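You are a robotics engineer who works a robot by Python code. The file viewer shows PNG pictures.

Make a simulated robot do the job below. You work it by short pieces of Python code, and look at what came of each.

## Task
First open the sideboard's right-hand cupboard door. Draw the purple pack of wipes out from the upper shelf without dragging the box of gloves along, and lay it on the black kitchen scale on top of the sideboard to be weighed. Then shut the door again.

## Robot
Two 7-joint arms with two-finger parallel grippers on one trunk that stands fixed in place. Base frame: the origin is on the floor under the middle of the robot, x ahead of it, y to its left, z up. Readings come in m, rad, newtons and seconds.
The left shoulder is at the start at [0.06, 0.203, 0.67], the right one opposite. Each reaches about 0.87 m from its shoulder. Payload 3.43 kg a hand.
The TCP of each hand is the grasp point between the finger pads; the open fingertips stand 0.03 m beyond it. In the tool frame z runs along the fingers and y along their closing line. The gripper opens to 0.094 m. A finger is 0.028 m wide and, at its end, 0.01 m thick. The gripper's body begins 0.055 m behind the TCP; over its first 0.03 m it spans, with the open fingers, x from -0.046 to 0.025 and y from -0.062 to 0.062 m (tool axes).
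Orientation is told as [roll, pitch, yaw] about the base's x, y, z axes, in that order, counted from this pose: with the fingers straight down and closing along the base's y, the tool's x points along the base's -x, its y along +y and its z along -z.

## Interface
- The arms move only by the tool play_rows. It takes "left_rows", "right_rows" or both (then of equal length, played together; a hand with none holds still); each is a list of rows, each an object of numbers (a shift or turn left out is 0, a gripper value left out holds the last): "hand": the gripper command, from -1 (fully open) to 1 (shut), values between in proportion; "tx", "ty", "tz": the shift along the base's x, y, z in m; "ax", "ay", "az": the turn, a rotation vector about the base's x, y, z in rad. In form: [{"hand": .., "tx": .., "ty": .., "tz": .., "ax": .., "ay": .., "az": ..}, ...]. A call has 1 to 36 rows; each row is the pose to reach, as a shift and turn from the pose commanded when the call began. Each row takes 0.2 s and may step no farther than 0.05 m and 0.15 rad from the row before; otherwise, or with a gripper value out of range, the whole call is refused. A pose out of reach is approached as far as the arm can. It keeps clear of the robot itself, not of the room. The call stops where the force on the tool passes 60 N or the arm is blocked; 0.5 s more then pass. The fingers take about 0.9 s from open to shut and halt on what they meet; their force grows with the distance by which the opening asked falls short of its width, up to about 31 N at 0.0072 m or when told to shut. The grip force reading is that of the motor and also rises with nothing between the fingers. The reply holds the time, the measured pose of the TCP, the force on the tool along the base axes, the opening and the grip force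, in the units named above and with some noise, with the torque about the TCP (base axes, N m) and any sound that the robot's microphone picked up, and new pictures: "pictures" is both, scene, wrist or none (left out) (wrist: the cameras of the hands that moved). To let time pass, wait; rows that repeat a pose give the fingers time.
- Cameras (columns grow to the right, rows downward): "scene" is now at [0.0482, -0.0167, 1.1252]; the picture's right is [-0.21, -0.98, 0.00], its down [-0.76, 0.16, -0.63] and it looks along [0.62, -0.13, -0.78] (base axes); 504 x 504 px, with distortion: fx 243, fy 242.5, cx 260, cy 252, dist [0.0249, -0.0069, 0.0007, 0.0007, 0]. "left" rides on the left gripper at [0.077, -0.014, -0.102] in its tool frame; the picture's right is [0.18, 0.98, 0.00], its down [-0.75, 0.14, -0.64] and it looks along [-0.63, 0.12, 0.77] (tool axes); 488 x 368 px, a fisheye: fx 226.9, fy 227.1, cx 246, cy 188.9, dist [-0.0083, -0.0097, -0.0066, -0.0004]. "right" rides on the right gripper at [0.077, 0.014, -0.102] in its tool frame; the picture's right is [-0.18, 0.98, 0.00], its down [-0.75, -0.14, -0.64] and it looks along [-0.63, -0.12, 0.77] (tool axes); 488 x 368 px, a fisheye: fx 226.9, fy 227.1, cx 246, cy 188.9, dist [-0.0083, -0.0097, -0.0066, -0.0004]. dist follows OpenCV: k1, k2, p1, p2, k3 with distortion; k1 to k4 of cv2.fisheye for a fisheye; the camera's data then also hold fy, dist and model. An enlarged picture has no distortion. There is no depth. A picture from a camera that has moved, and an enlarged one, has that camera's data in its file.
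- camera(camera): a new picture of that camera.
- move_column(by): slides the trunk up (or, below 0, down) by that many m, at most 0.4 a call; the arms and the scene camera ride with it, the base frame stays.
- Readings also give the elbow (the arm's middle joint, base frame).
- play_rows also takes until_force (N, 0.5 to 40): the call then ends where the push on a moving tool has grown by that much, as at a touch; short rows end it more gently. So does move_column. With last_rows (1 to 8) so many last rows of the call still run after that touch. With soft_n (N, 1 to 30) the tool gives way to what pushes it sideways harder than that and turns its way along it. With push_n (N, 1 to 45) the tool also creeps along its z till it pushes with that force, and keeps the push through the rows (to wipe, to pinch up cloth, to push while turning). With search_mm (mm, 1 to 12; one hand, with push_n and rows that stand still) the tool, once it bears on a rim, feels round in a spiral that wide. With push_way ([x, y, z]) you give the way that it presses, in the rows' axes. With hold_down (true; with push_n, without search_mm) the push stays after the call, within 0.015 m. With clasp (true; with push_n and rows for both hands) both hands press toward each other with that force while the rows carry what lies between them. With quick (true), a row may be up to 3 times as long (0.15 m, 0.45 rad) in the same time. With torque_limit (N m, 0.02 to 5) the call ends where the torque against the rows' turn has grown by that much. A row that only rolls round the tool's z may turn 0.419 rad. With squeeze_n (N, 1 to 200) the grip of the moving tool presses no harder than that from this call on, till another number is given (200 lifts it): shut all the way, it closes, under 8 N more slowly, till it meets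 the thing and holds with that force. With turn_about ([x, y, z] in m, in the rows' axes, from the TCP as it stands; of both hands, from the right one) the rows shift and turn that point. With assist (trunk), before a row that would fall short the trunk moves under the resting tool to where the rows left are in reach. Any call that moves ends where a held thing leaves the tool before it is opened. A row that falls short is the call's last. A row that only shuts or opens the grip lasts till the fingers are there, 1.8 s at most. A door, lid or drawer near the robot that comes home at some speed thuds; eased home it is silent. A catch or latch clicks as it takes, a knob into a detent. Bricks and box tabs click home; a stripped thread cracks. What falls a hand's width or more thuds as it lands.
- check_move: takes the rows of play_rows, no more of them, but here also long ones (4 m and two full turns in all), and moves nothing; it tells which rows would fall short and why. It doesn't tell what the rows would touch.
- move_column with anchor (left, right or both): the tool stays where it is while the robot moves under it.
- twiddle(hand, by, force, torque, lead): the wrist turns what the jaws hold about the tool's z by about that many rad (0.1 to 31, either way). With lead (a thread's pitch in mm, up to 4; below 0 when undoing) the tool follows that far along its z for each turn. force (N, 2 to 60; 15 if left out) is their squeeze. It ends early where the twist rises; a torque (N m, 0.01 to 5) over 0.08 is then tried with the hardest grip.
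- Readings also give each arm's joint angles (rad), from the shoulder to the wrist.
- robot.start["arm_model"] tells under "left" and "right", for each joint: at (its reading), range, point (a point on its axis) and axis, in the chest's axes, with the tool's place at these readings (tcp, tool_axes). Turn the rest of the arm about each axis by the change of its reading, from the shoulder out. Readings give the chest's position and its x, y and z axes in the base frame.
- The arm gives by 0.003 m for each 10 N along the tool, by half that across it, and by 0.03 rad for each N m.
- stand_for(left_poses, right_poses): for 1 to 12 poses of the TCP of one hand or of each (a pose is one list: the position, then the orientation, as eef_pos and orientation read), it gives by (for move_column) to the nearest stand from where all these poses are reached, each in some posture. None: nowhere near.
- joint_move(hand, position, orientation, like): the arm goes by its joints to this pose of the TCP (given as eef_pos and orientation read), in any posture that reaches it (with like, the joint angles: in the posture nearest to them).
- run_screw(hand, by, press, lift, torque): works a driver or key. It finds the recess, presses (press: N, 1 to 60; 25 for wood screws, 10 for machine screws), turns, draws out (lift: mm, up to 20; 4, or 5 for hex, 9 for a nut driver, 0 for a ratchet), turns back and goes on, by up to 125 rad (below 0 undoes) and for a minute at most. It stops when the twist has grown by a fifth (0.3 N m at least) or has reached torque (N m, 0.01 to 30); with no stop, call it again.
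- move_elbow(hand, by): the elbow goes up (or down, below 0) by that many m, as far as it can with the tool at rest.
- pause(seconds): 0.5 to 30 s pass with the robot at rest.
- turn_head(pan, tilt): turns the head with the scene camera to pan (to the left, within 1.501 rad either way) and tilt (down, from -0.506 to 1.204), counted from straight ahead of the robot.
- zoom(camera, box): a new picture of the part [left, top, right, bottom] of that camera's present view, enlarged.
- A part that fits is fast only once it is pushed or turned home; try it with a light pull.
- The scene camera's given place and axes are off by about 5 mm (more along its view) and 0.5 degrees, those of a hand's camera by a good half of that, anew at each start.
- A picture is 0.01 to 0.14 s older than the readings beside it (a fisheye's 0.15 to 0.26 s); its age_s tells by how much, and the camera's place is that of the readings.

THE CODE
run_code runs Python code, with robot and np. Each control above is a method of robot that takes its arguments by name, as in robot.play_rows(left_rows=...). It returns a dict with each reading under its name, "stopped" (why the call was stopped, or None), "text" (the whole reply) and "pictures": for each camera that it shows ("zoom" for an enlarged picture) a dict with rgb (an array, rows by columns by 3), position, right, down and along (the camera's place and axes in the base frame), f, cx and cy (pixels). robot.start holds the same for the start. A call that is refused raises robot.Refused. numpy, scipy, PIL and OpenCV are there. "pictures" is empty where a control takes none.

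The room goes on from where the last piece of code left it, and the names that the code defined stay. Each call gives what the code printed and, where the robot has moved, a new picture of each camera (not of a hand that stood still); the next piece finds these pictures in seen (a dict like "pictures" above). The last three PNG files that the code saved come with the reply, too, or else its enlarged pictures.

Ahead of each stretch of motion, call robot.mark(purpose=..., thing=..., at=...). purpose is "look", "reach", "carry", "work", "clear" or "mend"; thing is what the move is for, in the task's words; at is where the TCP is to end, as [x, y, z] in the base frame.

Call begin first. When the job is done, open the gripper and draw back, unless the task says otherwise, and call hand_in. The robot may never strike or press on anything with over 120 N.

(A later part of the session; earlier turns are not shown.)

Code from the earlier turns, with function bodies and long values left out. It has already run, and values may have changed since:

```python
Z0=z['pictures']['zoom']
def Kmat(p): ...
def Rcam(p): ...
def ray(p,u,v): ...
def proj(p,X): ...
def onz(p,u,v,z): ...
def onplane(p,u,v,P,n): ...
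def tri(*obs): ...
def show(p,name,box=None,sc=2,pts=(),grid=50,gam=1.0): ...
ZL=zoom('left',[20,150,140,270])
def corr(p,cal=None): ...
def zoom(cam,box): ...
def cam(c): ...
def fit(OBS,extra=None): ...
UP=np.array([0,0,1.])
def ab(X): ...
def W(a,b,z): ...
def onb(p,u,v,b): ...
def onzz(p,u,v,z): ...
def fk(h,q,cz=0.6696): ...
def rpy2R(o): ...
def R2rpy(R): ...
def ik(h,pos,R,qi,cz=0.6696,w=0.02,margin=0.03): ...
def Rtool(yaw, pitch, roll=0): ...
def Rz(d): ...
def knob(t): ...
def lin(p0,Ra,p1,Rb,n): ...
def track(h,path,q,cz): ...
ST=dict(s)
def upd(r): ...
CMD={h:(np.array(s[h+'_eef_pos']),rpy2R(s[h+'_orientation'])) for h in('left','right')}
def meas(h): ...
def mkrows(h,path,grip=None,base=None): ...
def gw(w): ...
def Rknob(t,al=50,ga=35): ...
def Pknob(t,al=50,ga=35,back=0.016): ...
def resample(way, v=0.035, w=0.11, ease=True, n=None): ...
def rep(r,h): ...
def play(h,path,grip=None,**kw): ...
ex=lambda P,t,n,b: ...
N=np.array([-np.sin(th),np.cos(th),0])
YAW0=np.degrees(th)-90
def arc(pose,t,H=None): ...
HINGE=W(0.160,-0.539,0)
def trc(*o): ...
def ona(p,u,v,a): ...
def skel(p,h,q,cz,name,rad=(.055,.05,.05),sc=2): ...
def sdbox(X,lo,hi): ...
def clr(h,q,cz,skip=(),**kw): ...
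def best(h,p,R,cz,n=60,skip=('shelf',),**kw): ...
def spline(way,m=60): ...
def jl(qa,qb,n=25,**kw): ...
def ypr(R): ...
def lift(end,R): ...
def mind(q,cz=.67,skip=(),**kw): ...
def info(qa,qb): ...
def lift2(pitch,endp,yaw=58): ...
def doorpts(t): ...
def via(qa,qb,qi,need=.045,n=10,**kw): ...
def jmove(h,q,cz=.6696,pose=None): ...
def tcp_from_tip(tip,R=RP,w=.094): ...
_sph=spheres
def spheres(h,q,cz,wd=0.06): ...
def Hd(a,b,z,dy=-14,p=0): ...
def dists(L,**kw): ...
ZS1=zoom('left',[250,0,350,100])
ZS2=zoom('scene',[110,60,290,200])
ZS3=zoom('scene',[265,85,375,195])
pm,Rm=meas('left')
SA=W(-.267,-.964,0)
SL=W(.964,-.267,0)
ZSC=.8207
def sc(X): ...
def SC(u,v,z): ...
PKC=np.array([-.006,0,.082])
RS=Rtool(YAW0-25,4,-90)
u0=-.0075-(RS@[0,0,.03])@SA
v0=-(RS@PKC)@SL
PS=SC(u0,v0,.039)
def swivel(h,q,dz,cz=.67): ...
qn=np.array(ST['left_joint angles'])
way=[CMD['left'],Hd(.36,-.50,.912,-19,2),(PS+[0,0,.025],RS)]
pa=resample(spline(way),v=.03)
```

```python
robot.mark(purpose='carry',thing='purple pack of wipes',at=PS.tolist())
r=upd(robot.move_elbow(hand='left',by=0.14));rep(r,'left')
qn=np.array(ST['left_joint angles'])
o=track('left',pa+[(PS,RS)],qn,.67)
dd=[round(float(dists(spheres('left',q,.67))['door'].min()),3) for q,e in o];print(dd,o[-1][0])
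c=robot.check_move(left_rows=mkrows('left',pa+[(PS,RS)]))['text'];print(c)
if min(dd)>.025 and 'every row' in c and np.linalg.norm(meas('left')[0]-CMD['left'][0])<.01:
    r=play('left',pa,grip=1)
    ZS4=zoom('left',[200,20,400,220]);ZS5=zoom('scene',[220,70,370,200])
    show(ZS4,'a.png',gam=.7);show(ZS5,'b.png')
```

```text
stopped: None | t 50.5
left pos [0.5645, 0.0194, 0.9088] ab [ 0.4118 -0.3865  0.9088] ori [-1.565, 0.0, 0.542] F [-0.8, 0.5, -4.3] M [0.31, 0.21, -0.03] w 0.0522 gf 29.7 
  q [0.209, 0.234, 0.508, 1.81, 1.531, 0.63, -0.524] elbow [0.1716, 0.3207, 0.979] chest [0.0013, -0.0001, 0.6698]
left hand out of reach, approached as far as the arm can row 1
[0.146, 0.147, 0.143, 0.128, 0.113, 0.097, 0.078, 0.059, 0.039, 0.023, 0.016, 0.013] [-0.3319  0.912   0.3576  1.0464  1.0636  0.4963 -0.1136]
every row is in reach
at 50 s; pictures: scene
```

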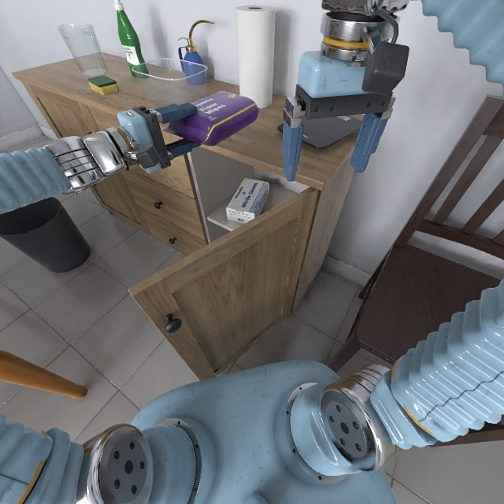

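```python
HP=(PS+[0,0,.03],RS);opts=[]
for qi in([-0.6,.9,-.2,1.02,1.55,.72,-.22],[-0.7,.91,-.42,1.02,1.67,.8,-.22],[-0.82,.95,-.7,1.02,1.85,.92,-.18]):
    q,e=ik('left',*HP,np.array(qi),.6696);opts.append(q)
    qf,_=ik('left',PS,RS,q,.6696);d=dists(spheres('left',qf,.6696))
    print(q.round(2),{k:round(float(d[k].min()),3) for k in('door','rhand','towel')},jl(qn,q,skip=('top',)))
    print('  ',[(ab(fk('left',qn+(q-qn)*u)[0]).round(3).tolist(),ypr(fk('left',qn+(q-qn)*u)[1]).tolist()) for u in(.2,.4,.6,.8,.9)])
```

```text
[-0.63  0.89 -0.24  0.96  1.47  0.73 -0.09] {'door': 0.027, 'rhand': 0.123, 'towel': 0.146} (0.031, 'door', 0, np.float64(1.0))
   [([0.427, -0.43, 0.915], [-60.1, -1.6, -93.5]), ([0.428, -0.479, 0.91], [-61.5, -1.8, -95.7]), ([0.409, -0.53, 0.901], [-63.5, -0.6, -95.8]), ([0.369, -0.579, 0.894], [-66.2, 1.4, -93.9]), ([0.34, -0.601, 0.891], [-67.9, 2.6, -92.2])]
[-0.72  0.92 -0.44  0.96  1.61  0.81 -0.09] {'door': 0.034, 'rhand': 0.11, 'towel': 0.146} (0.036, 'door', 0, np.float64(0.96))
   [([0.435, -0.43, 0.911], [-59.5, -1.9, -94.9]), ([0.44, -0.479, 0.901], [-60.3, -2.1, -97.8]), ([0.423, -0.531, 0.891], [-62.2, -0.8, -97.9]), ([0.379, -0.58, 0.887], [-65.3, 1.3, -95.3]), ([0.345, -0.602, 0.887], [-67.4, 2.6, -92.9])]
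[-0.82  0.97 -0.71  0.96  1.8   0.92 -0.07] {'door': 0.043, 'rhand': 0.09, 'towel': 0.146} (0.039, 'door', 0, np.float64(0.88))
   [([0.446, -0.43, 0.902], [-58.5, -2.2, -97.3]), ([0.459, -0.48, 0.885], [-58.6, -2.2, -101.3]), ([0.443, -0.532, 0.873], [-60.2, -0.8, -101.2]), ([0.394, -0.581, 0.875], [-63.9, 1.2, -97.3]), ([0.355, -0.603, 0.881], [-66.6, 2.5, -94.0])]
at 50 s; pictures: none, as the robot has not moved
```

```python
r=jmove('left',opts[1],pose=HP)
ZS4=zoom('left',[200,20,400,220]);ZS5=zoom('scene',[220,70,370,200])
edge=[SC(0,v,0) for v in(-.06,-.03,0,.03,.06)]
show(corr(ZS4),'a.png',gam=.7,pts=edge);show(corr(ZS5),'b.png',pts=edge)
pm,Rm=meas('left');print(ypr(Rm),'tcp',sc(pm),'pack c',sc(pm+Rm@PKC),'lower tip',[sc(pm+Rm@[x,.026,.03]) for x in(-.014,.014)])
```

```text
stopped: None | t 52.7
left pos [0.6549, -0.2244, 0.8894] ab [ 0.3027 -0.6226  0.8894] ori [-1.494, 0.0, 0.349] F [-1.0, 0.1, -3.9] M [0.34, 0.11, -0.05] w 0.0522 gf 29.6 
  q [-0.693, 0.906, -0.382, 0.956, 1.552, 0.787, -0.079] elbow [0.2905, 0.1, 0.9049] chest [0.0015, -0.0011, 0.6707]
  dq [ 0.02 -0.01  0.06 -0.01 -0.06 -0.02  0.01] err [-0.0003 -0.0019 -0.0003]
[-70.    4.4 -90. ] tcp [-0.0353  0.0067  0.0687] pack c [ 0.0464 -0.0012  0.0624] lower tip [array([-0.0054,  0.0158,  0.0405]), array([-0.0101, -0.0118,  0.0405])]
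at 53 s; pictures: scene, left, a.png, b.png
```

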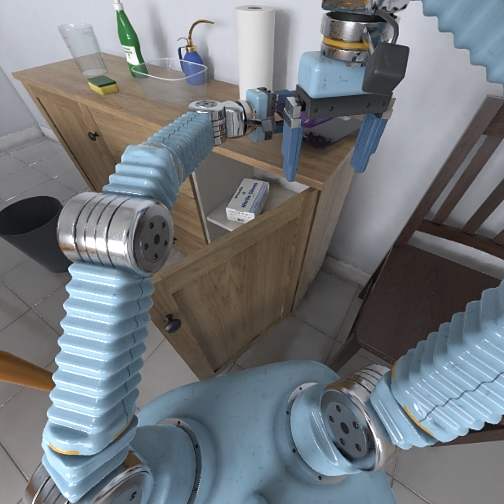

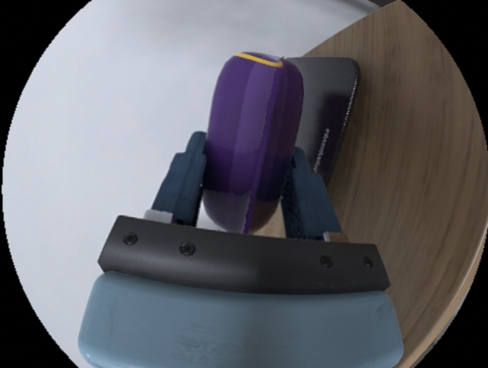

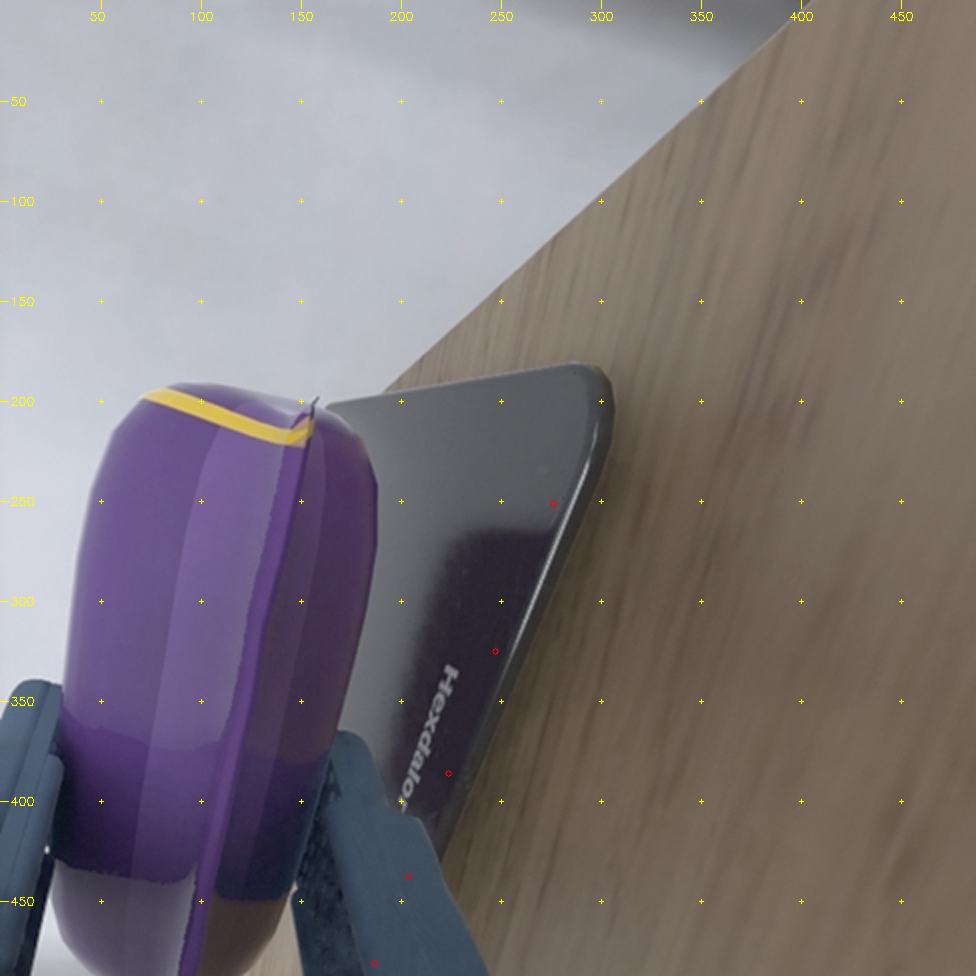

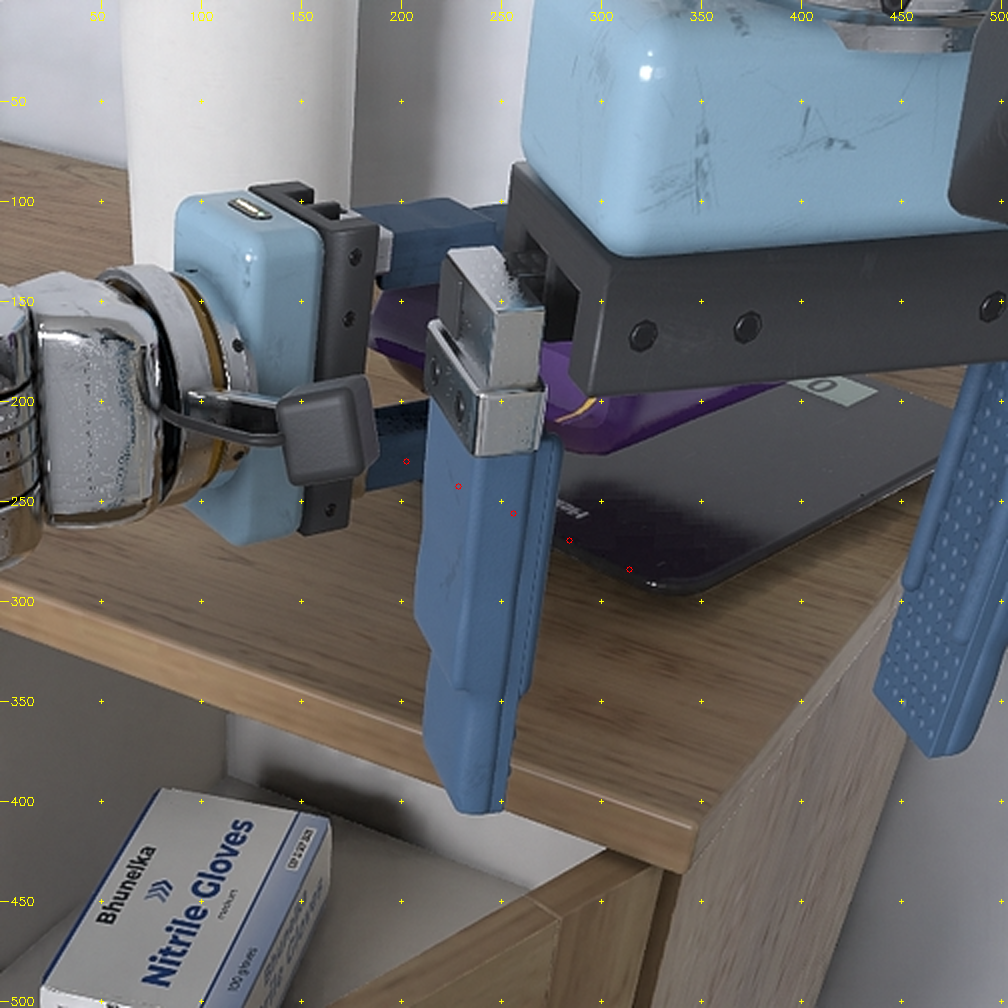

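```python
print('H',trc((ZS3,192,237),(ZS1,207,300),(ZS4,226,334)),trc((ZS3,192,237),(ZS4,226,334)),trc((ZS1,207,300),(ZS4,226,334)))
for z in(.8207,.8185,.816):
    print(z,'highlight',[sc(onz(corr(ZS4),u,v,z))[:2].round(4) for u,v in((290,243),(258,322))],'outline',[sc(onz(corr(ZS4),u,v,z))[:2].round(4) for u,v in((296,252),(266,322),(222,428))],'scene',[sc(onz(corr(ZS5),u,v,z))[:2].round(4) for u,v in((280,276),(320,294))])
print('cam',sc(ZS4['position']))
```

```text
H (array([ 0.2626, -0.6669,  0.8206]), [0.0008, 0.0008, 0.0014]) (array([ 0.2619, -0.665 ,  0.8214]), [0.001, 0.001]) (array([ 0.2629, -0.6649,  0.821 ]), [0.001, 0.001])
0.8207 highlight [array([-0.0067, -0.063 ]), array([-0.0065, -0.0328])] outline [array([-0.0125, -0.0603]), array([-0.0119, -0.0341]), array([-0.0117,  0.0172])] scene [array([-0.0097, -0.0341]), array([-0.0079, -0.0724])]
0.8185 highlight [array([-0.0032, -0.0632]), array([-0.0031, -0.0323])] outline [array([-0.0092, -0.0604]), array([-0.0086, -0.0337]), array([-0.0084,  0.0189])] scene [array([-0.0062, -0.0313]), array([-0.0043, -0.07  ])]
0.816 highlight [array([ 0.0006, -0.0635]), array([ 0.0008, -0.0317])] outline [array([-0.0055, -0.0606]), array([-0.0049, -0.0331]), array([-0.0047,  0.0209])] scene [array([-0.0021, -0.0282]), array([-0.0002, -0.0672])]
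cam [-0.1467 -0.0529  0.0913]
at 53 s; pictures: none, as the robot has not moved
```

```python
PS2=PS-.005*SA+[0,0,-.001]
pa=resample([CMD['left'],(PS2+[0,0,.012],RS),(PS2,RS)],v=.008)
r=play('left',pa,grip=1)
pm,Rm=meas('left');print(ypr(Rm),'tcp',sc(pm),'pack c',sc(pm+Rm@PKC),'lower tip',[sc(pm+Rm@[x,.026,.03]) for x in(-.014,.014)])
ZS6=zoom('left',[200,20,400,220]);ZS7=zoom('scene',[220,70,370,200])
show(ZS6,'a.png',gam=.7);show(ZS7,'b.png')
```

```text
stopped: None | t 54.5
left pos [0.6518, -0.22, 0.8587] ab [ 0.3037 -0.6173  0.8587] ori [-1.501, -0.001, 0.352] F [0.0, -0.5, -4.1] M [0.18, 0.04, 0.0] w 0.0522 gf 30.0 
  q [-0.667, 0.887, -0.33, 1.079, 1.632, 0.771, -0.241] elbow [0.2942, 0.1101, 0.9039] chest [0.0014, -0.001, 0.6706]
left joints allow a turn about the tool's z of [2.793, -3.142]
  err [-0.001  -0.0018  0.    ] [ 0.    -0.001  0.   ]
[-69.8   4.  -89.9] tcp [-0.0406  0.0062  0.038 ] pack c [ 0.0411 -0.0014  0.0323] lower tip [array([-0.0106,  0.0154,  0.01  ]), array([-0.0152, -0.0123,  0.01  ])]
at 54 s; pictures: scene, left, a.png, b.png
```

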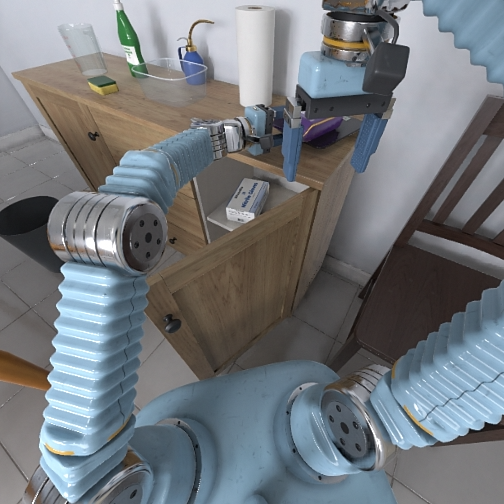

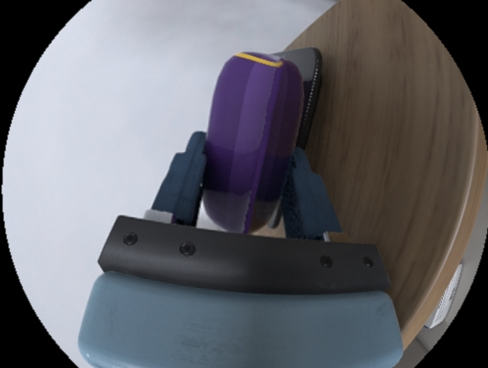

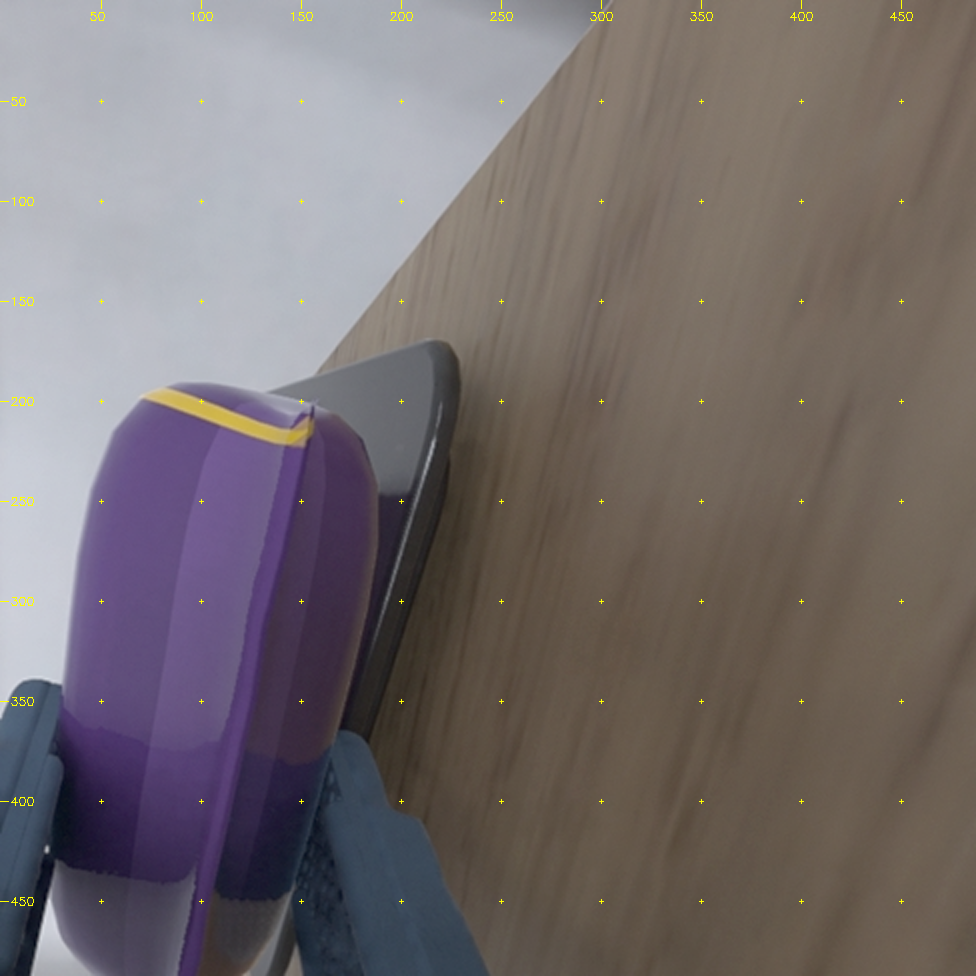

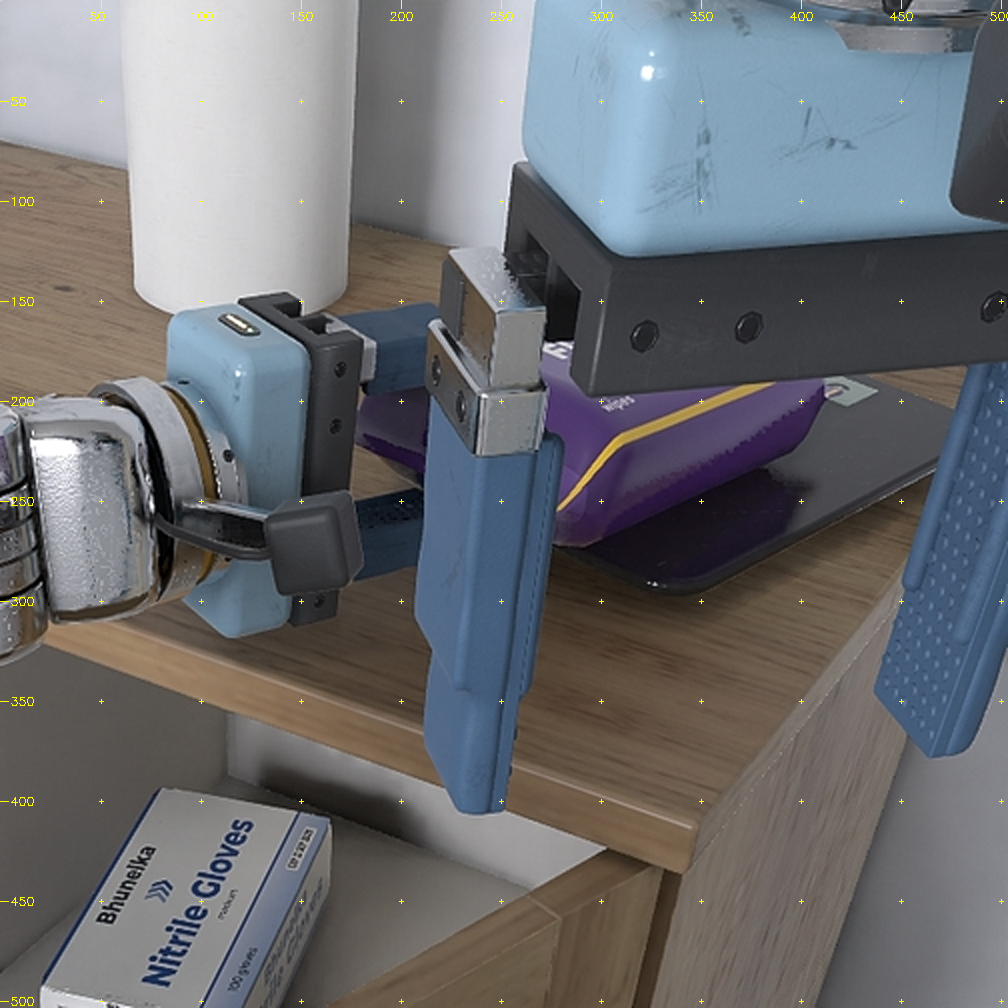

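```python
HD2=RS[:,2]*[1,1,0];HD2/=np.linalg.norm(HD2)
pback=PS2-.052*HD2
robot.mark(purpose='clear',thing='purple pack of wipes',at=pback.tolist())
r=play('left',[(PS2,RS)]*4,grip=[gw(w) for w in(.058,.067,.076,.084)])
pm,Rm=meas('left');print(ypr(Rm),'tcp',sc(pm),'lower tip',[sc(pm+Rm@[x,r['left_width']/2,.03]) for x in(-.014,.014)])
ZS8=zoom('left',[200,20,400,220]);show(ZS8,'a.png',gam=.7)
if np.linalg.norm(r['left_ft_force'])<1.5:
    r=play('left',resample([CMD['left'],(pback,RS)],v=.018),grip=gw(.084))
    ZS9=zoom('left',[140,20,360,240]);show(ZS9,'b.png',gam=.7)
ZS10=zoom('scene',[220,70,370,200]);show(ZS10,'c.png')
```

```text
stopped: None | t 56.0
left pos [0.6527, -0.2186, 0.8573] ab [ 0.3053 -0.6169  0.8573] ori [-1.495, 0.002, 0.35] F [-0.2, -0.2, -0.5] M [0.0, 0.02, 0.01] w 0.0841 gf 0.1 
  q [-0.667, 0.887, -0.333, 1.075, 1.621, 0.773, -0.229] elbow [0.2936, 0.1121, 0.9091] chest [0.0012, -0.0009, 0.6707]
left_mean force [-0.03, -0.21, -2.32]
right_mean force [-0.06, 0.04, -0.18]
left joints allow a turn about the tool's z of [2.793, -3.142]
  err [-0.0001 -0.0004 -0.0014] [ 0.005  0.004 -0.002]
[-70.    4.3 -90.1] tcp [-0.0414  0.0076  0.0366] lower tip [array([-0.0127,  0.0169, -0.0076]), array([-0.0174, -0.0107, -0.0076])]
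stopped: None | t 57.5
left pos [0.6356, -0.1691, 0.8589] ab [ 0.3283 -0.5699  0.8589] ori [-1.495, 0.002, 0.35] F [-0.7, -0.3, -0.2] M [-0.01, -0.02, -0.02] w 0.0841 gf 0.1 
  q [-0.634, 0.742, -0.319, 1.288, 1.641, 0.813, -0.34] elbow [0.2762, 0.1468, 0.9364] chest [0.0012, -0.0008, 0.6706]
left joints allow a turn about the tool's z of [2.618, -3.316]
  err [0.0008 0.0003 0.0002] [ 0.005  0.004 -0.002]
at 57 s; pictures: scene, left, a.png, b.png, c.png
```

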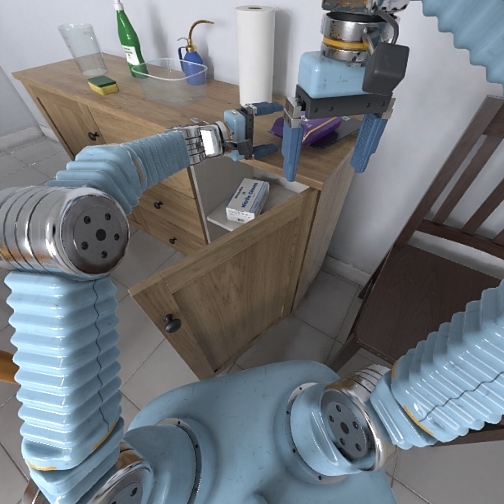

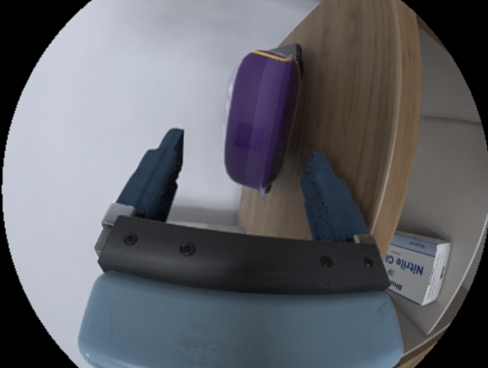

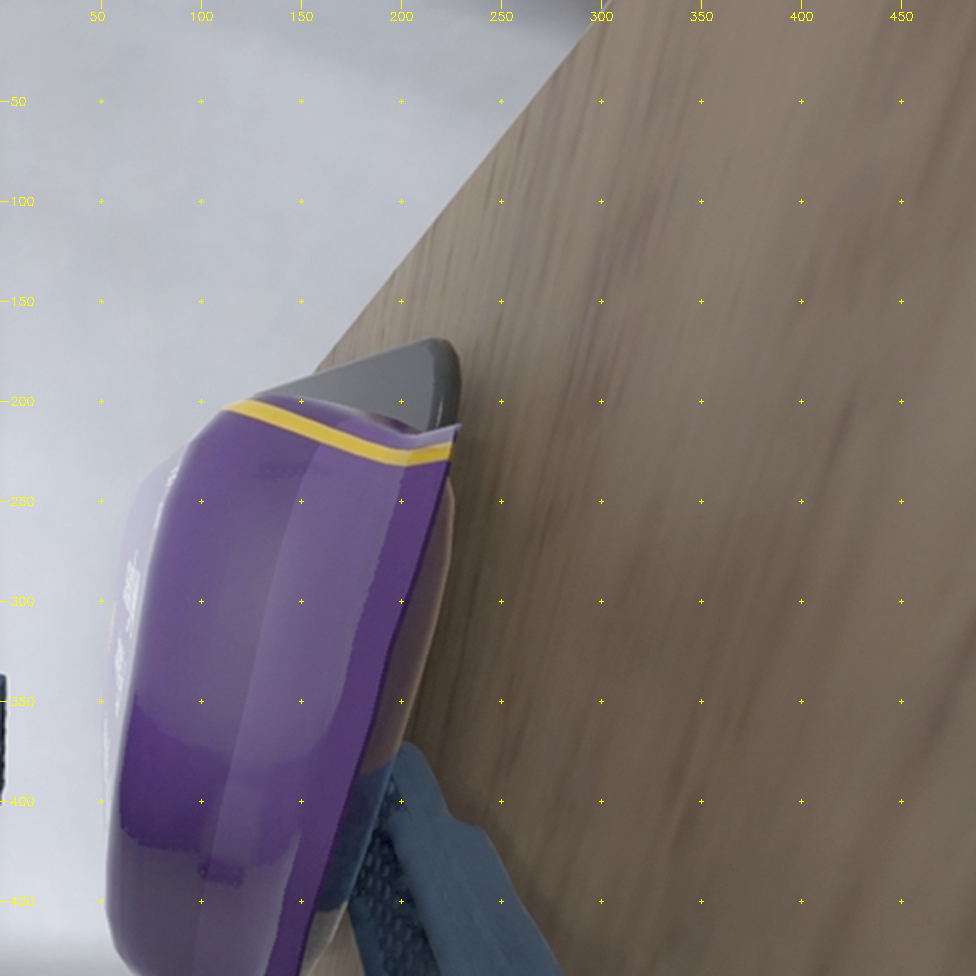

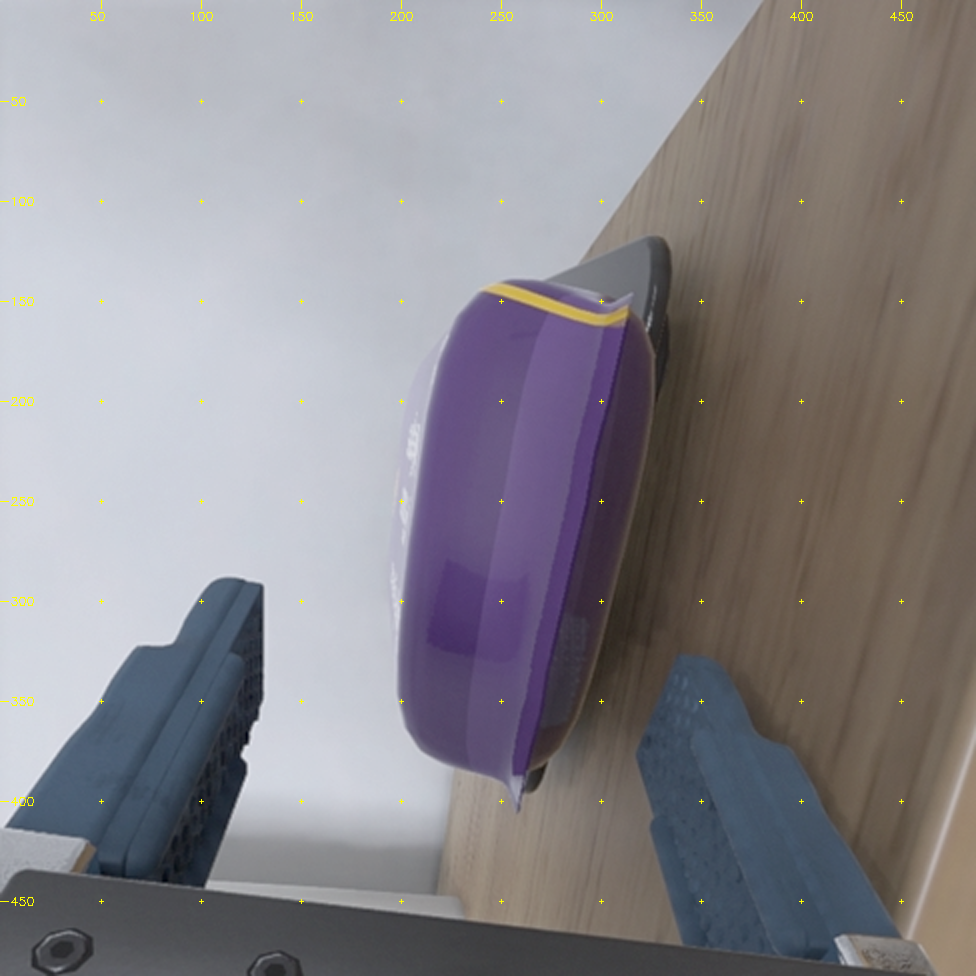

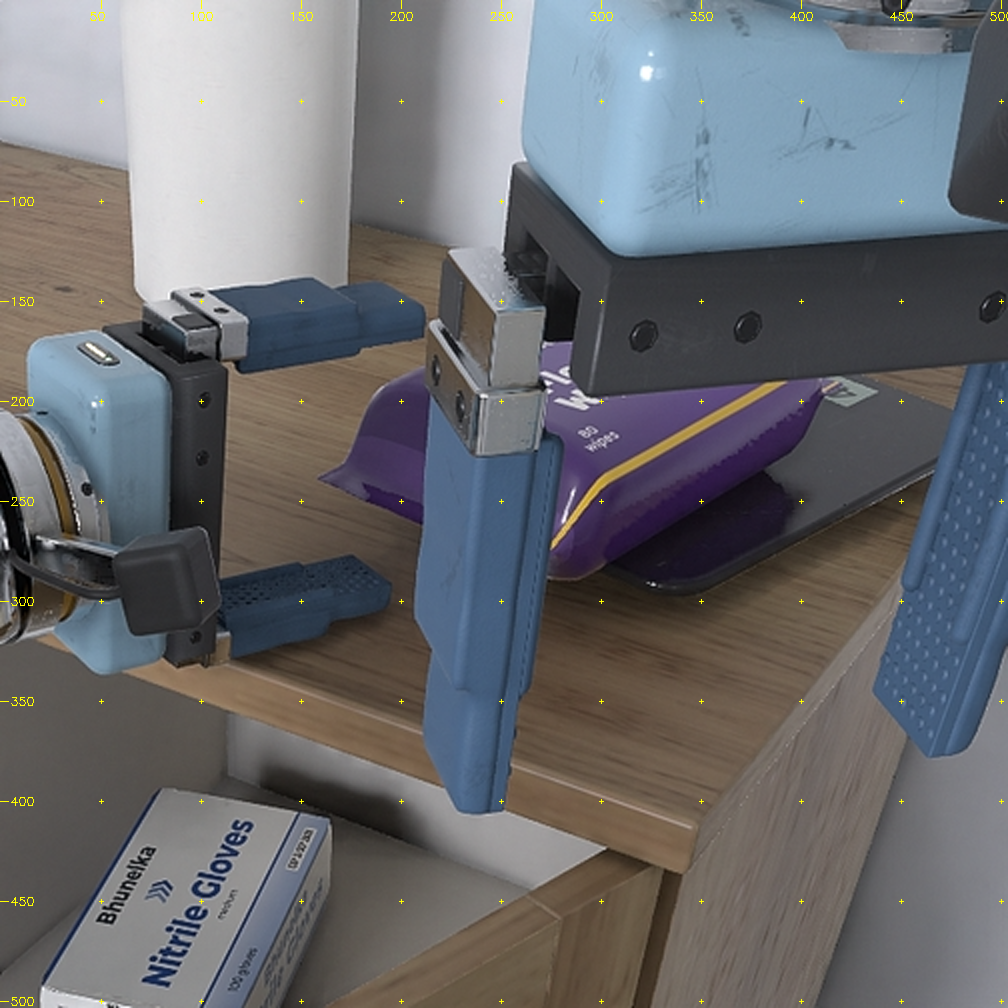

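```python
def trs(*o):
    X,e=tri(*[(corr(p),u,v) for p,u,v in o]);return sc(X),e
print('seam L',trs((ZS9,258,406),(ZS10,158,240)),'seam R',trs((ZS9,316,146),(ZS8,230,211)))
for z in(.025,.027): print([sc(onz(corr(p),u,v,ZSC+z)).round(4) for p,u,v in((ZS9,258,406),(ZS9,316,146),(ZS10,158,240),(ZS10,424,194))])
print('button',sc(onz(corr(ZL),252,340,ZSC)),'disp',sc(onz(corr(ZL),185,307.5,ZSC)))
RU=Rtool(YAW0-16,11,-90)
def tipat(u,v=-.001,z=.0265): return SC(u,v,z)-.03*RU[:,2],RU
pm,Rm=meas('left');print('tip now',sc(pm+.03*Rm[:,2]))
qn=np.array(ST['left_joint angles']);HOLD=False
pa1=resample([CMD['left'],tipat(-.061,-.006)],v=.01,w=.08);pa2=resample([tipat(-.061,-.006),tipat(-.003,-.002)],v=.007)
o=track('left',pa1+pa2,qn,.67)
print(len(pa1),len(pa2),[round(float(dists(spheres('left',q,.67))['door'].min()),3) for q,e in o],max(e for q,e in o),robot.check_move(left_rows=mkrows('left',pa1+pa2))['text'])
```

```text
seam L (array([-0.0695,  0.042 ,  0.0199]), [0.0008, 0.0008]) seam R (array([-0.0588, -0.063 ,  0.0194]), [0.0011, 0.0011])
[array([-0.0842,  0.0332,  0.025 ]), array([-0.0775, -0.0598,  0.025 ]), array([-0.078 ,  0.0324,  0.025 ]), array([ 0.1425, -0.0511,  0.025 ])]
[array([-0.0907,  0.029 ,  0.027 ]), array([-0.0844, -0.0591,  0.027 ]), array([-0.0811,  0.0293,  0.027 ]), array([ 0.1379, -0.0537,  0.027 ])]
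button [0.1926 0.0537 0.    ] disp [ 0.1854 -0.0311  0.    ]
tip now [-0.0634  0.0123  0.0359]
5 11 [0.063, 0.069, 0.077, 0.083, 0.085, 0.084, 0.082, 0.079, 0.075, 0.072, 0.069, 0.065, 0.062, 0.058, 0.056, 0.055] 0.00018056845366075163 every row is in reach
at 57 s; pictures: scene
```

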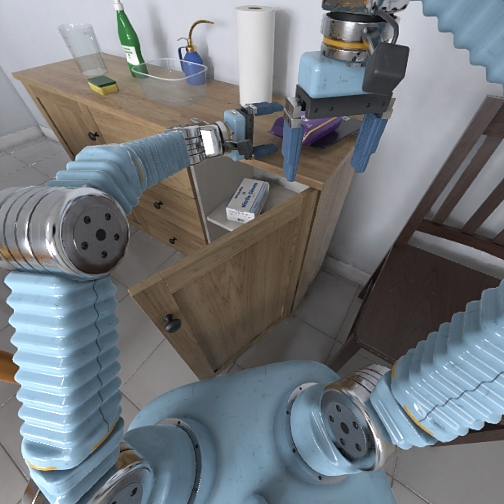

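```python
Rmid=Rtool(YAW0-20,8,-90)
def tipR(u,v,z,R): return SC(u,v,z)-.03*R[:,2],R
pa1=lin(*CMD['left'],*tipR(-.073,.002,.036,Rmid),2)+[tipat(-.074,-.004,.033),tipat(-.073,-.008,.026),tipat(-.069,-.008,.0225)]
pa2=[tipat(u,np.interp(u,[-.05,-.004],[-.008,-.002]),.0225) for u in(-.062,-.055,-.049,-.043,-.036,-.029,-.022,-.015,-.010,-.006,-.004)]
robot.mark(purpose='work',thing='purple pack of wipes (push it to the middle of the scale)',at=pa2[-1][0].tolist())
r=play('left',pa1+pa2,grip=gw(.018))
pm,Rm=meas('left');print('tip now',sc(pm+.03*Rm[:,2]))
ZS11=zoom('left',[140,20,360,240]);show(ZS11,'b.png',gam=.7)
ZS12=zoom('scene',[220,70,370,200]);show(ZS12,'c.png')
```

```text
stopped: None | t 61.4
left pos [0.6488, -0.2313, 0.8495] ab [ 0.2936 -0.6231  0.8495] ori [-1.383, 0.005, 0.508] F [-0.2, 1.6, -1.3] M [0.02, 0.01, 0.03] w 0.0184 gf 0.4 
  q [-0.775, 0.852, -0.386, 1.147, 1.548, 0.557, -0.115] elbow [0.2662, 0.0961, 0.9226] chest [0.0012, -0.001, 0.6704]
left joints allow a turn about the tool's z of [4.538, -2.967]
  err [-0.0001 -0.001   0.0006] [-0.006  0.002 -0.001]
tip now [-0.0028 -0.0024  0.0232]
at 61 s; pictures: scene, left, b.png, c.png
```

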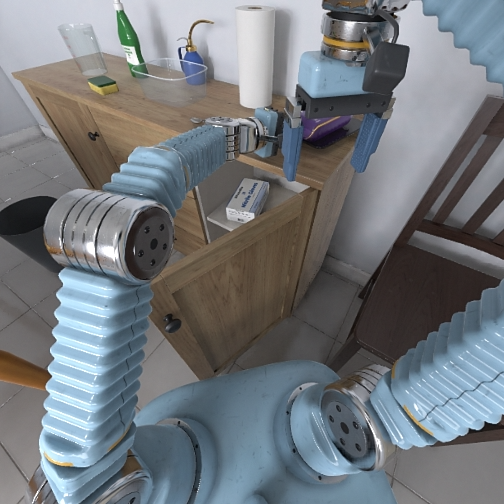

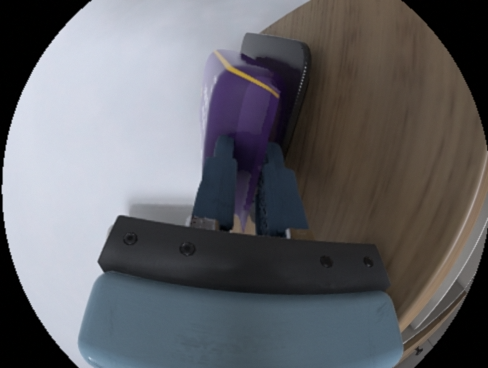

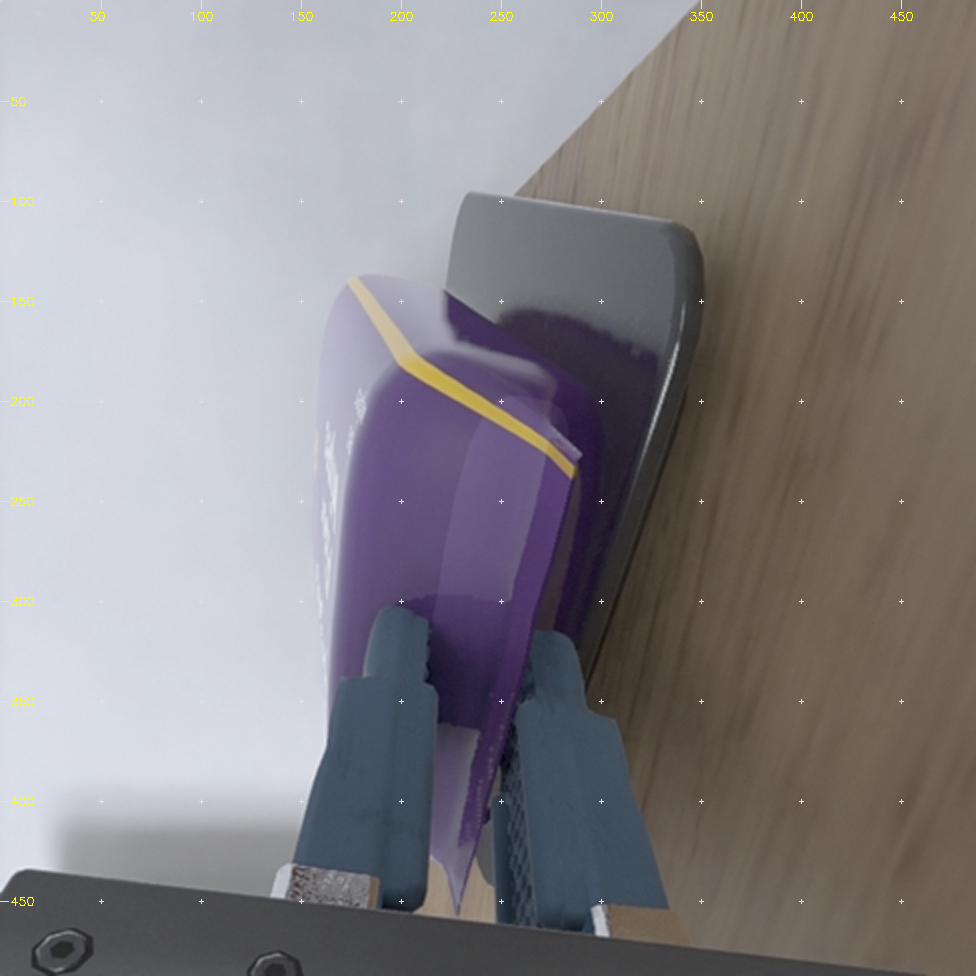

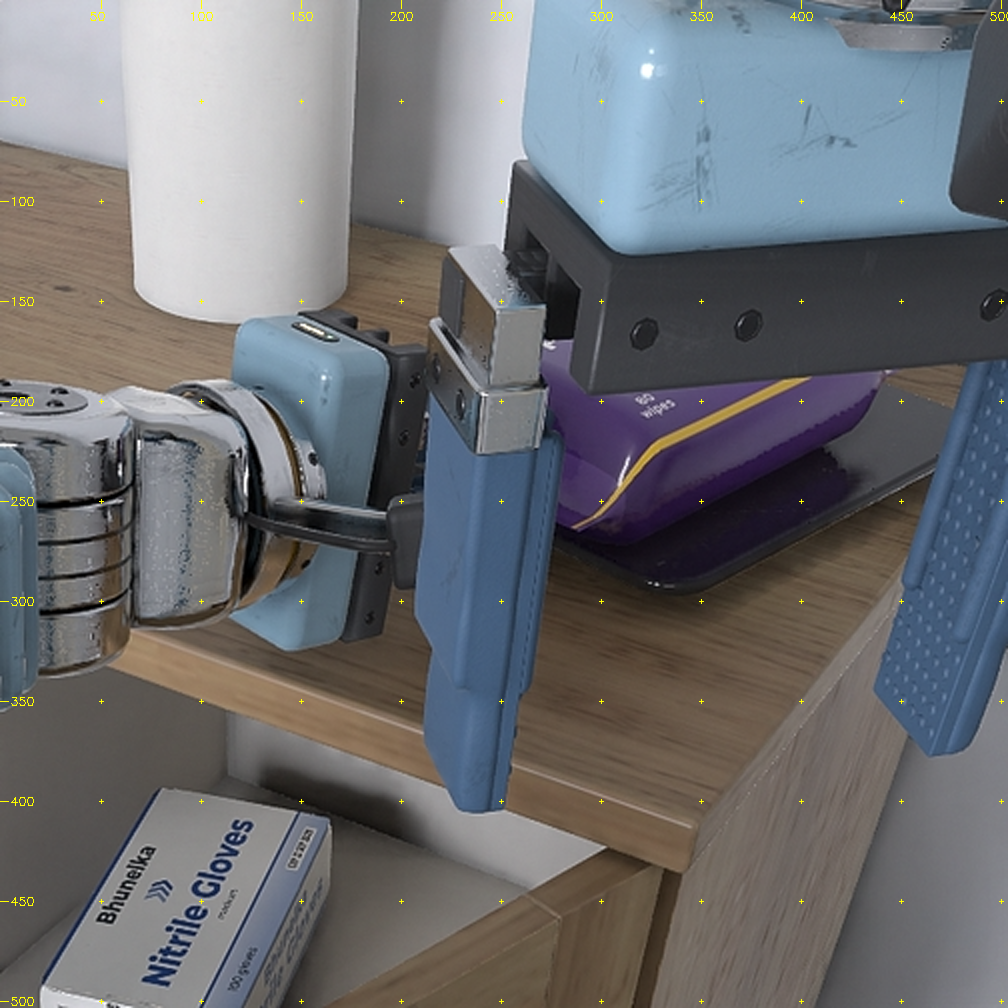

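```python
R2=cam('right');S2=cam('scene');Zd=zoom('scene',[140,290,210,360])
show(corr(R2),'a.png',pts=doorpts(72)+[HINGE+Rz(72)@W(x,0,.774) for x in(.1,.2,.3)])
RHO=.26
def Rpush(t): return Rtool(np.interp(t,[0,72],[-33,17]),np.interp(t,[0,72],[42,56]),0)
def ppush(t,gap=0,dz=0):
    R=Rpush(t);nin=-(Rz(t)@N);C=HINGE+Rz(t)@W(RHO,0,.746+dz)
    cs=[R@[x,y,.03] for x in(-.014,.014) for y in(-.01,.01)];pr=max(c@nin for c in cs)
    mid=R@[-.014,0,.03]
    return C-mid-nin*(pr-mid@nin+gap),R
CMD['right']=meas('right')
wayR=[CMD['right'],(np.array([.322,-.10,.87]),Rtool(9,72,0)),ppush(72,.018)]
pl,Rl=CMD['left']
wayL=[CMD['left'],(pl-.045*Rl[:,2],Rl),Hd(.37,-.47,.905,-13,13),Hd(.53,-.29,.98,-5,20)]
paL=resample(spline(wayL),v=.033);n=len(paL)
paR=[CMD['right']]*4+resample(spline(wayR),n=n-4)
ang=72-np.cumsum([0,1.5,2.5,3.5]+[4.5]*11+[4,3.5,2.5,2]);print(ang)
paP=[ppush(t) for t in ang]
qR=np.array(ST['right_joint angles']);qL=np.array(ST['left_joint angles'])
oL=track('left',paL,qL,.67);oR=track('right',paR+paP+[ppush(0)],qR,.67)
for i,(q,e) in enumerate(oR):
    t=72 if i<n else (list(ang)+[0])[i-n]
    ql=oL[min(i,n-1)][0];A=_sph('left',ql,.67);B=_sph('right',q,.67,0.0)
    dd=(np.linalg.norm(A[:,None,:3]-B[None,:,:3],axis=2)-A[:,None,3]-B[None,:,3]).min()
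    d=dists(B,door=t,other=False);dl=dists(A,door=t,other=False)
    print(i,t,q.round(2),'%.4f arms %.3f Rdoor %.3f Rtop %.3f Ldoor %.3f Ltable %.3f'%(e,dd,d['door'].min(),d['top'].min(),dl['door'].min(),dl['table'].min()))
print(robot.check_move(left_rows=mkrows('left',paL+[paL[-1]]*len(paP)),right_rows=mkrows('right',paR+paP))['text'])
```

```text
[72.  70.5 68.  64.5 60.  55.5 51.  46.5 42.  37.5 33.  28.5 24.  19.5
 15.  11.   7.5  5.   3. ]
0 72 [ 0.24 -0.02  0.82  1.35 -0.3   1.98  0.48] 0.0036 arms 0.123 Rdoor 0.178 Rtop 0.199 Ldoor 0.061 Ltable 0.358
1 72 [ 0.98 -0.07  1.49  1.33 -0.26  1.98  0.42] 0.0002 arms 0.131 Rdoor 0.180 Rtop 0.201 Ldoor 0.071 Ltable 0.355
2 72 [ 0.98 -0.07  1.49  1.33 -0.26  1.98  0.42] 0.0002 arms 0.129 Rdoor 0.180 Rtop 0.201 Ldoor 0.087 Ltable 0.350
3 72 [ 0.98 -0.07  1.49  1.33 -0.26  1.98  0.42] 0.0002 arms 0.127 Rdoor 0.180 Rtop 0.201 Ldoor 0.101 Ltable 0.346
4 72 [ 0.89 -0.12  1.35  1.37 -0.22  1.93  0.38] 0.0001 arms 0.119 Rdoor 0.174 Rtop 0.200 Ldoor 0.113 Ltable 0.343
5 72 [ 0.81 -0.2   1.22  1.45 -0.16  1.84  0.32] 0.0001 arms 0.112 Rdoor 0.163 Rtop 0.200 Ldoor 0.125 Ltable 0.340
6 72 [ 0.73 -0.28  1.11  1.56 -0.1   1.72  0.27] 0.0001 arms 0.109 Rdoor 0.147 Rtop 0.201 Ldoor 0.135 Ltable 0.336
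7 72 [ 0.67 -0.34  1.05  1.66 -0.07  1.6   0.24] 0.0000 arms 0.112 Rdoor 0.130 Rtop 0.204 Ldoor 0.144 Ltable 0.324
8 72 [ 0.61 -0.4   1.02  1.76 -0.04  1.48  0.23] 0.0000 arms 0.120 Rdoor 0.112 Rtop 0.208 Ldoor 0.153 Ltable 0.311
9 72 [ 0.56 -0.44  1.    1.87 -0.02  1.35  0.21] 0.0000 arms 0.135 Rdoor 0.094 Rtop 0.213 Ldoor 0.160 Ltable 0.296
10 72 [ 0.52 -0.47  0.98  1.96 -0.01  1.23  0.21] 0.0000 arms 0.155 Rdoor 0.074 Rtop 0.212 Ldoor 0.165 Ltable 0.281
11 72 [ 0.49 -0.49  0.98  2.06  0.01  1.1   0.2 ] 0.0000 arms 0.180 Rdoor 0.056 Rtop 0.208 Ldoor 0.165 Ltable 0.266
12 72 [ 0.47 -0.51  0.98  2.15  0.01  0.96  0.19] 0.0000 arms 0.207 Rdoor 0.040 Rtop 0.204 Ldoor 0.165 Ltable 0.251
13 72 [ 0.46 -0.51  1.    2.24  0.02  0.83  0.19] 0.0000 arms 0.237 Rdoor 0.030 Rtop 0.202 Ldoor 0.166 Ltable 0.234
14 72 [ 0.45 -0.51  1.02  2.3   0.02  0.73  0.19] 0.0000 arms 0.239 Rdoor 0.025 Rtop 0.201 Ldoor 0.166 Ltable 0.222
15 72 [ 0.46 -0.51  1.03  2.33  0.02  0.68  0.19] 0.0000 arms 0.237 Rdoor 0.023 Rtop 0.201 Ldoor 0.166 Ltable 0.216
16 72.0 [ 0.55 -0.47  1.12  2.29 -0.01  0.66  0.22] 0.0001 arms 0.239 Rdoor 0.005 Rtop 0.196 Ldoor 0.166 Ltable 0.216
17 70.5 [ 0.6  -0.47  1.17  2.28 -0.02  0.65  0.25] 0.0000 arms 0.238 Rdoor 0.005 Rtop 0.195 Ldoor 0.172 Ltable 0.216
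18 68.0 [ 0.68 -0.47  1.25  2.25 -0.03  0.63  0.29] 0.0000 arms 0.238 Rdoor 0.005 Rtop 0.194 Ldoor 0.185 Ltable 0.216
19 64.5 [ 0.8  -0.48  1.36  2.22 -0.04  0.62  0.34] 0.0000 arms 0.229 Rdoor 0.005 Rtop 0.191 Ldoor 0.205 Ltable 0.216
20 60.0 [ 0.94 -0.51  1.48  2.17 -0.03  0.6   0.39] 0.0000 arms 0.214 Rdoor 0.005 Rtop 0.187 Ldoor 0.210 Ltable 0.216
21 55.5 [ 1.07 -0.55  1.57  2.12 -0.01  0.58  0.42] 0.0000 arms 0.201 Rdoor 0.005 Rtop 0.181 Ldoor 0.190 Ltable 0.216
22 51.0 [ 1.18 -0.6   1.64  2.07  0.01  0.58  0.45] 0.0000 arms 0.188 Rdoor 0.005 Rtop 0.173 Ldoor 0.173 Ltable 0.216
23 46.5 [ 1.27 -0.65  1.7   2.01  0.04  0.58  0.47] 0.0000 arms 0.172 Rdoor 0.005 Rtop 0.165 Ldoor 0.156 Ltable 0.216
24 42.0 [ 1.35 -0.7   1.74  1.96  0.06  0.58  0.5 ] 0.0000 arms 0.158 Rdoor 0.005 Rtop 0.155 Ldoor 0.143 Ltable 0.216
25 37.5 [ 1.43 -0.75  1.77  1.9   0.08  0.59  0.53] 0.0000 arms 0.146 Rdoor 0.004 Rtop 0.144 Ldoor 0.137 Ltable 0.216
26 33.0 [ 1.5  -0.8   1.78  1.84  0.1   0.6   0.56] 0.0000 arms 0.137 Rdoor 0.005 Rtop 0.131 Ldoor 0.137 Ltable 0.216
27 28.5 [ 1.56 -0.85  1.8   1.78  0.11  0.61  0.58] 0.0000 arms 0.128 Rdoor 0.005 Rtop 0.115 Ldoor 0.143 Ltable 0.216
28 24.0 [ 1.62 -0.9   1.8   1.71  0.13  0.63  0.62] 0.0000 arms 0.120 Rdoor 0.005 Rtop 0.098 Ldoor 0.156 Ltable 0.216
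29 19.5 [ 1.68 -0.95  1.8   1.65  0.14  0.65  0.65] 0.0000 arms 0.115 Rdoor 0.005 Rtop 0.081 Ldoor 0.174 Ltable 0.216
30 15.0 [ 1.74 -0.99  1.8   1.59  0.15  0.68  0.68] 0.0000 arms 0.115 Rdoor 0.005 Rtop 0.064 Ldoor 0.196 Ltable 0.216
31 11.0 [ 1.79 -1.03  1.8   1.53  0.16  0.7   0.71] 0.0000 arms 0.107 Rdoor 0.005 Rtop 0.049 Ldoor 0.217 Ltable 0.216
32 7.5 [ 1.84 -1.06  1.79  1.48  0.17  0.72  0.73] 0.0000 arms 0.101 Rdoor 0.005 Rtop 0.036 Ldoor 0.236 Ltable 0.216
33 5.0 [ 1.87 -1.08  1.79  1.44  0.17  0.74  0.75] 0.0000 arms 0.097 Rdoor 0.005 Rtop 0.028 Ldoor 0.250 Ltable 0.216
34 3.0 [ 1.89 -1.1   1.78  1.41  0.17  0.75  0.77] 0.0000 arms 0.095 Rdoor 0.005 Rtop 0.023 Ldoor 0.261 Ltable 0.216
35 0 [ 1.93 -1.12  1.77  1.37  0.17  0.78  0.79] 0.0000 arms 0.094 Rdoor 0.005 Rtop 0.014 Ldoor 0.278 Ltable 0.216
every row is in reach
at 61 s; pictures: scene, a.png
```

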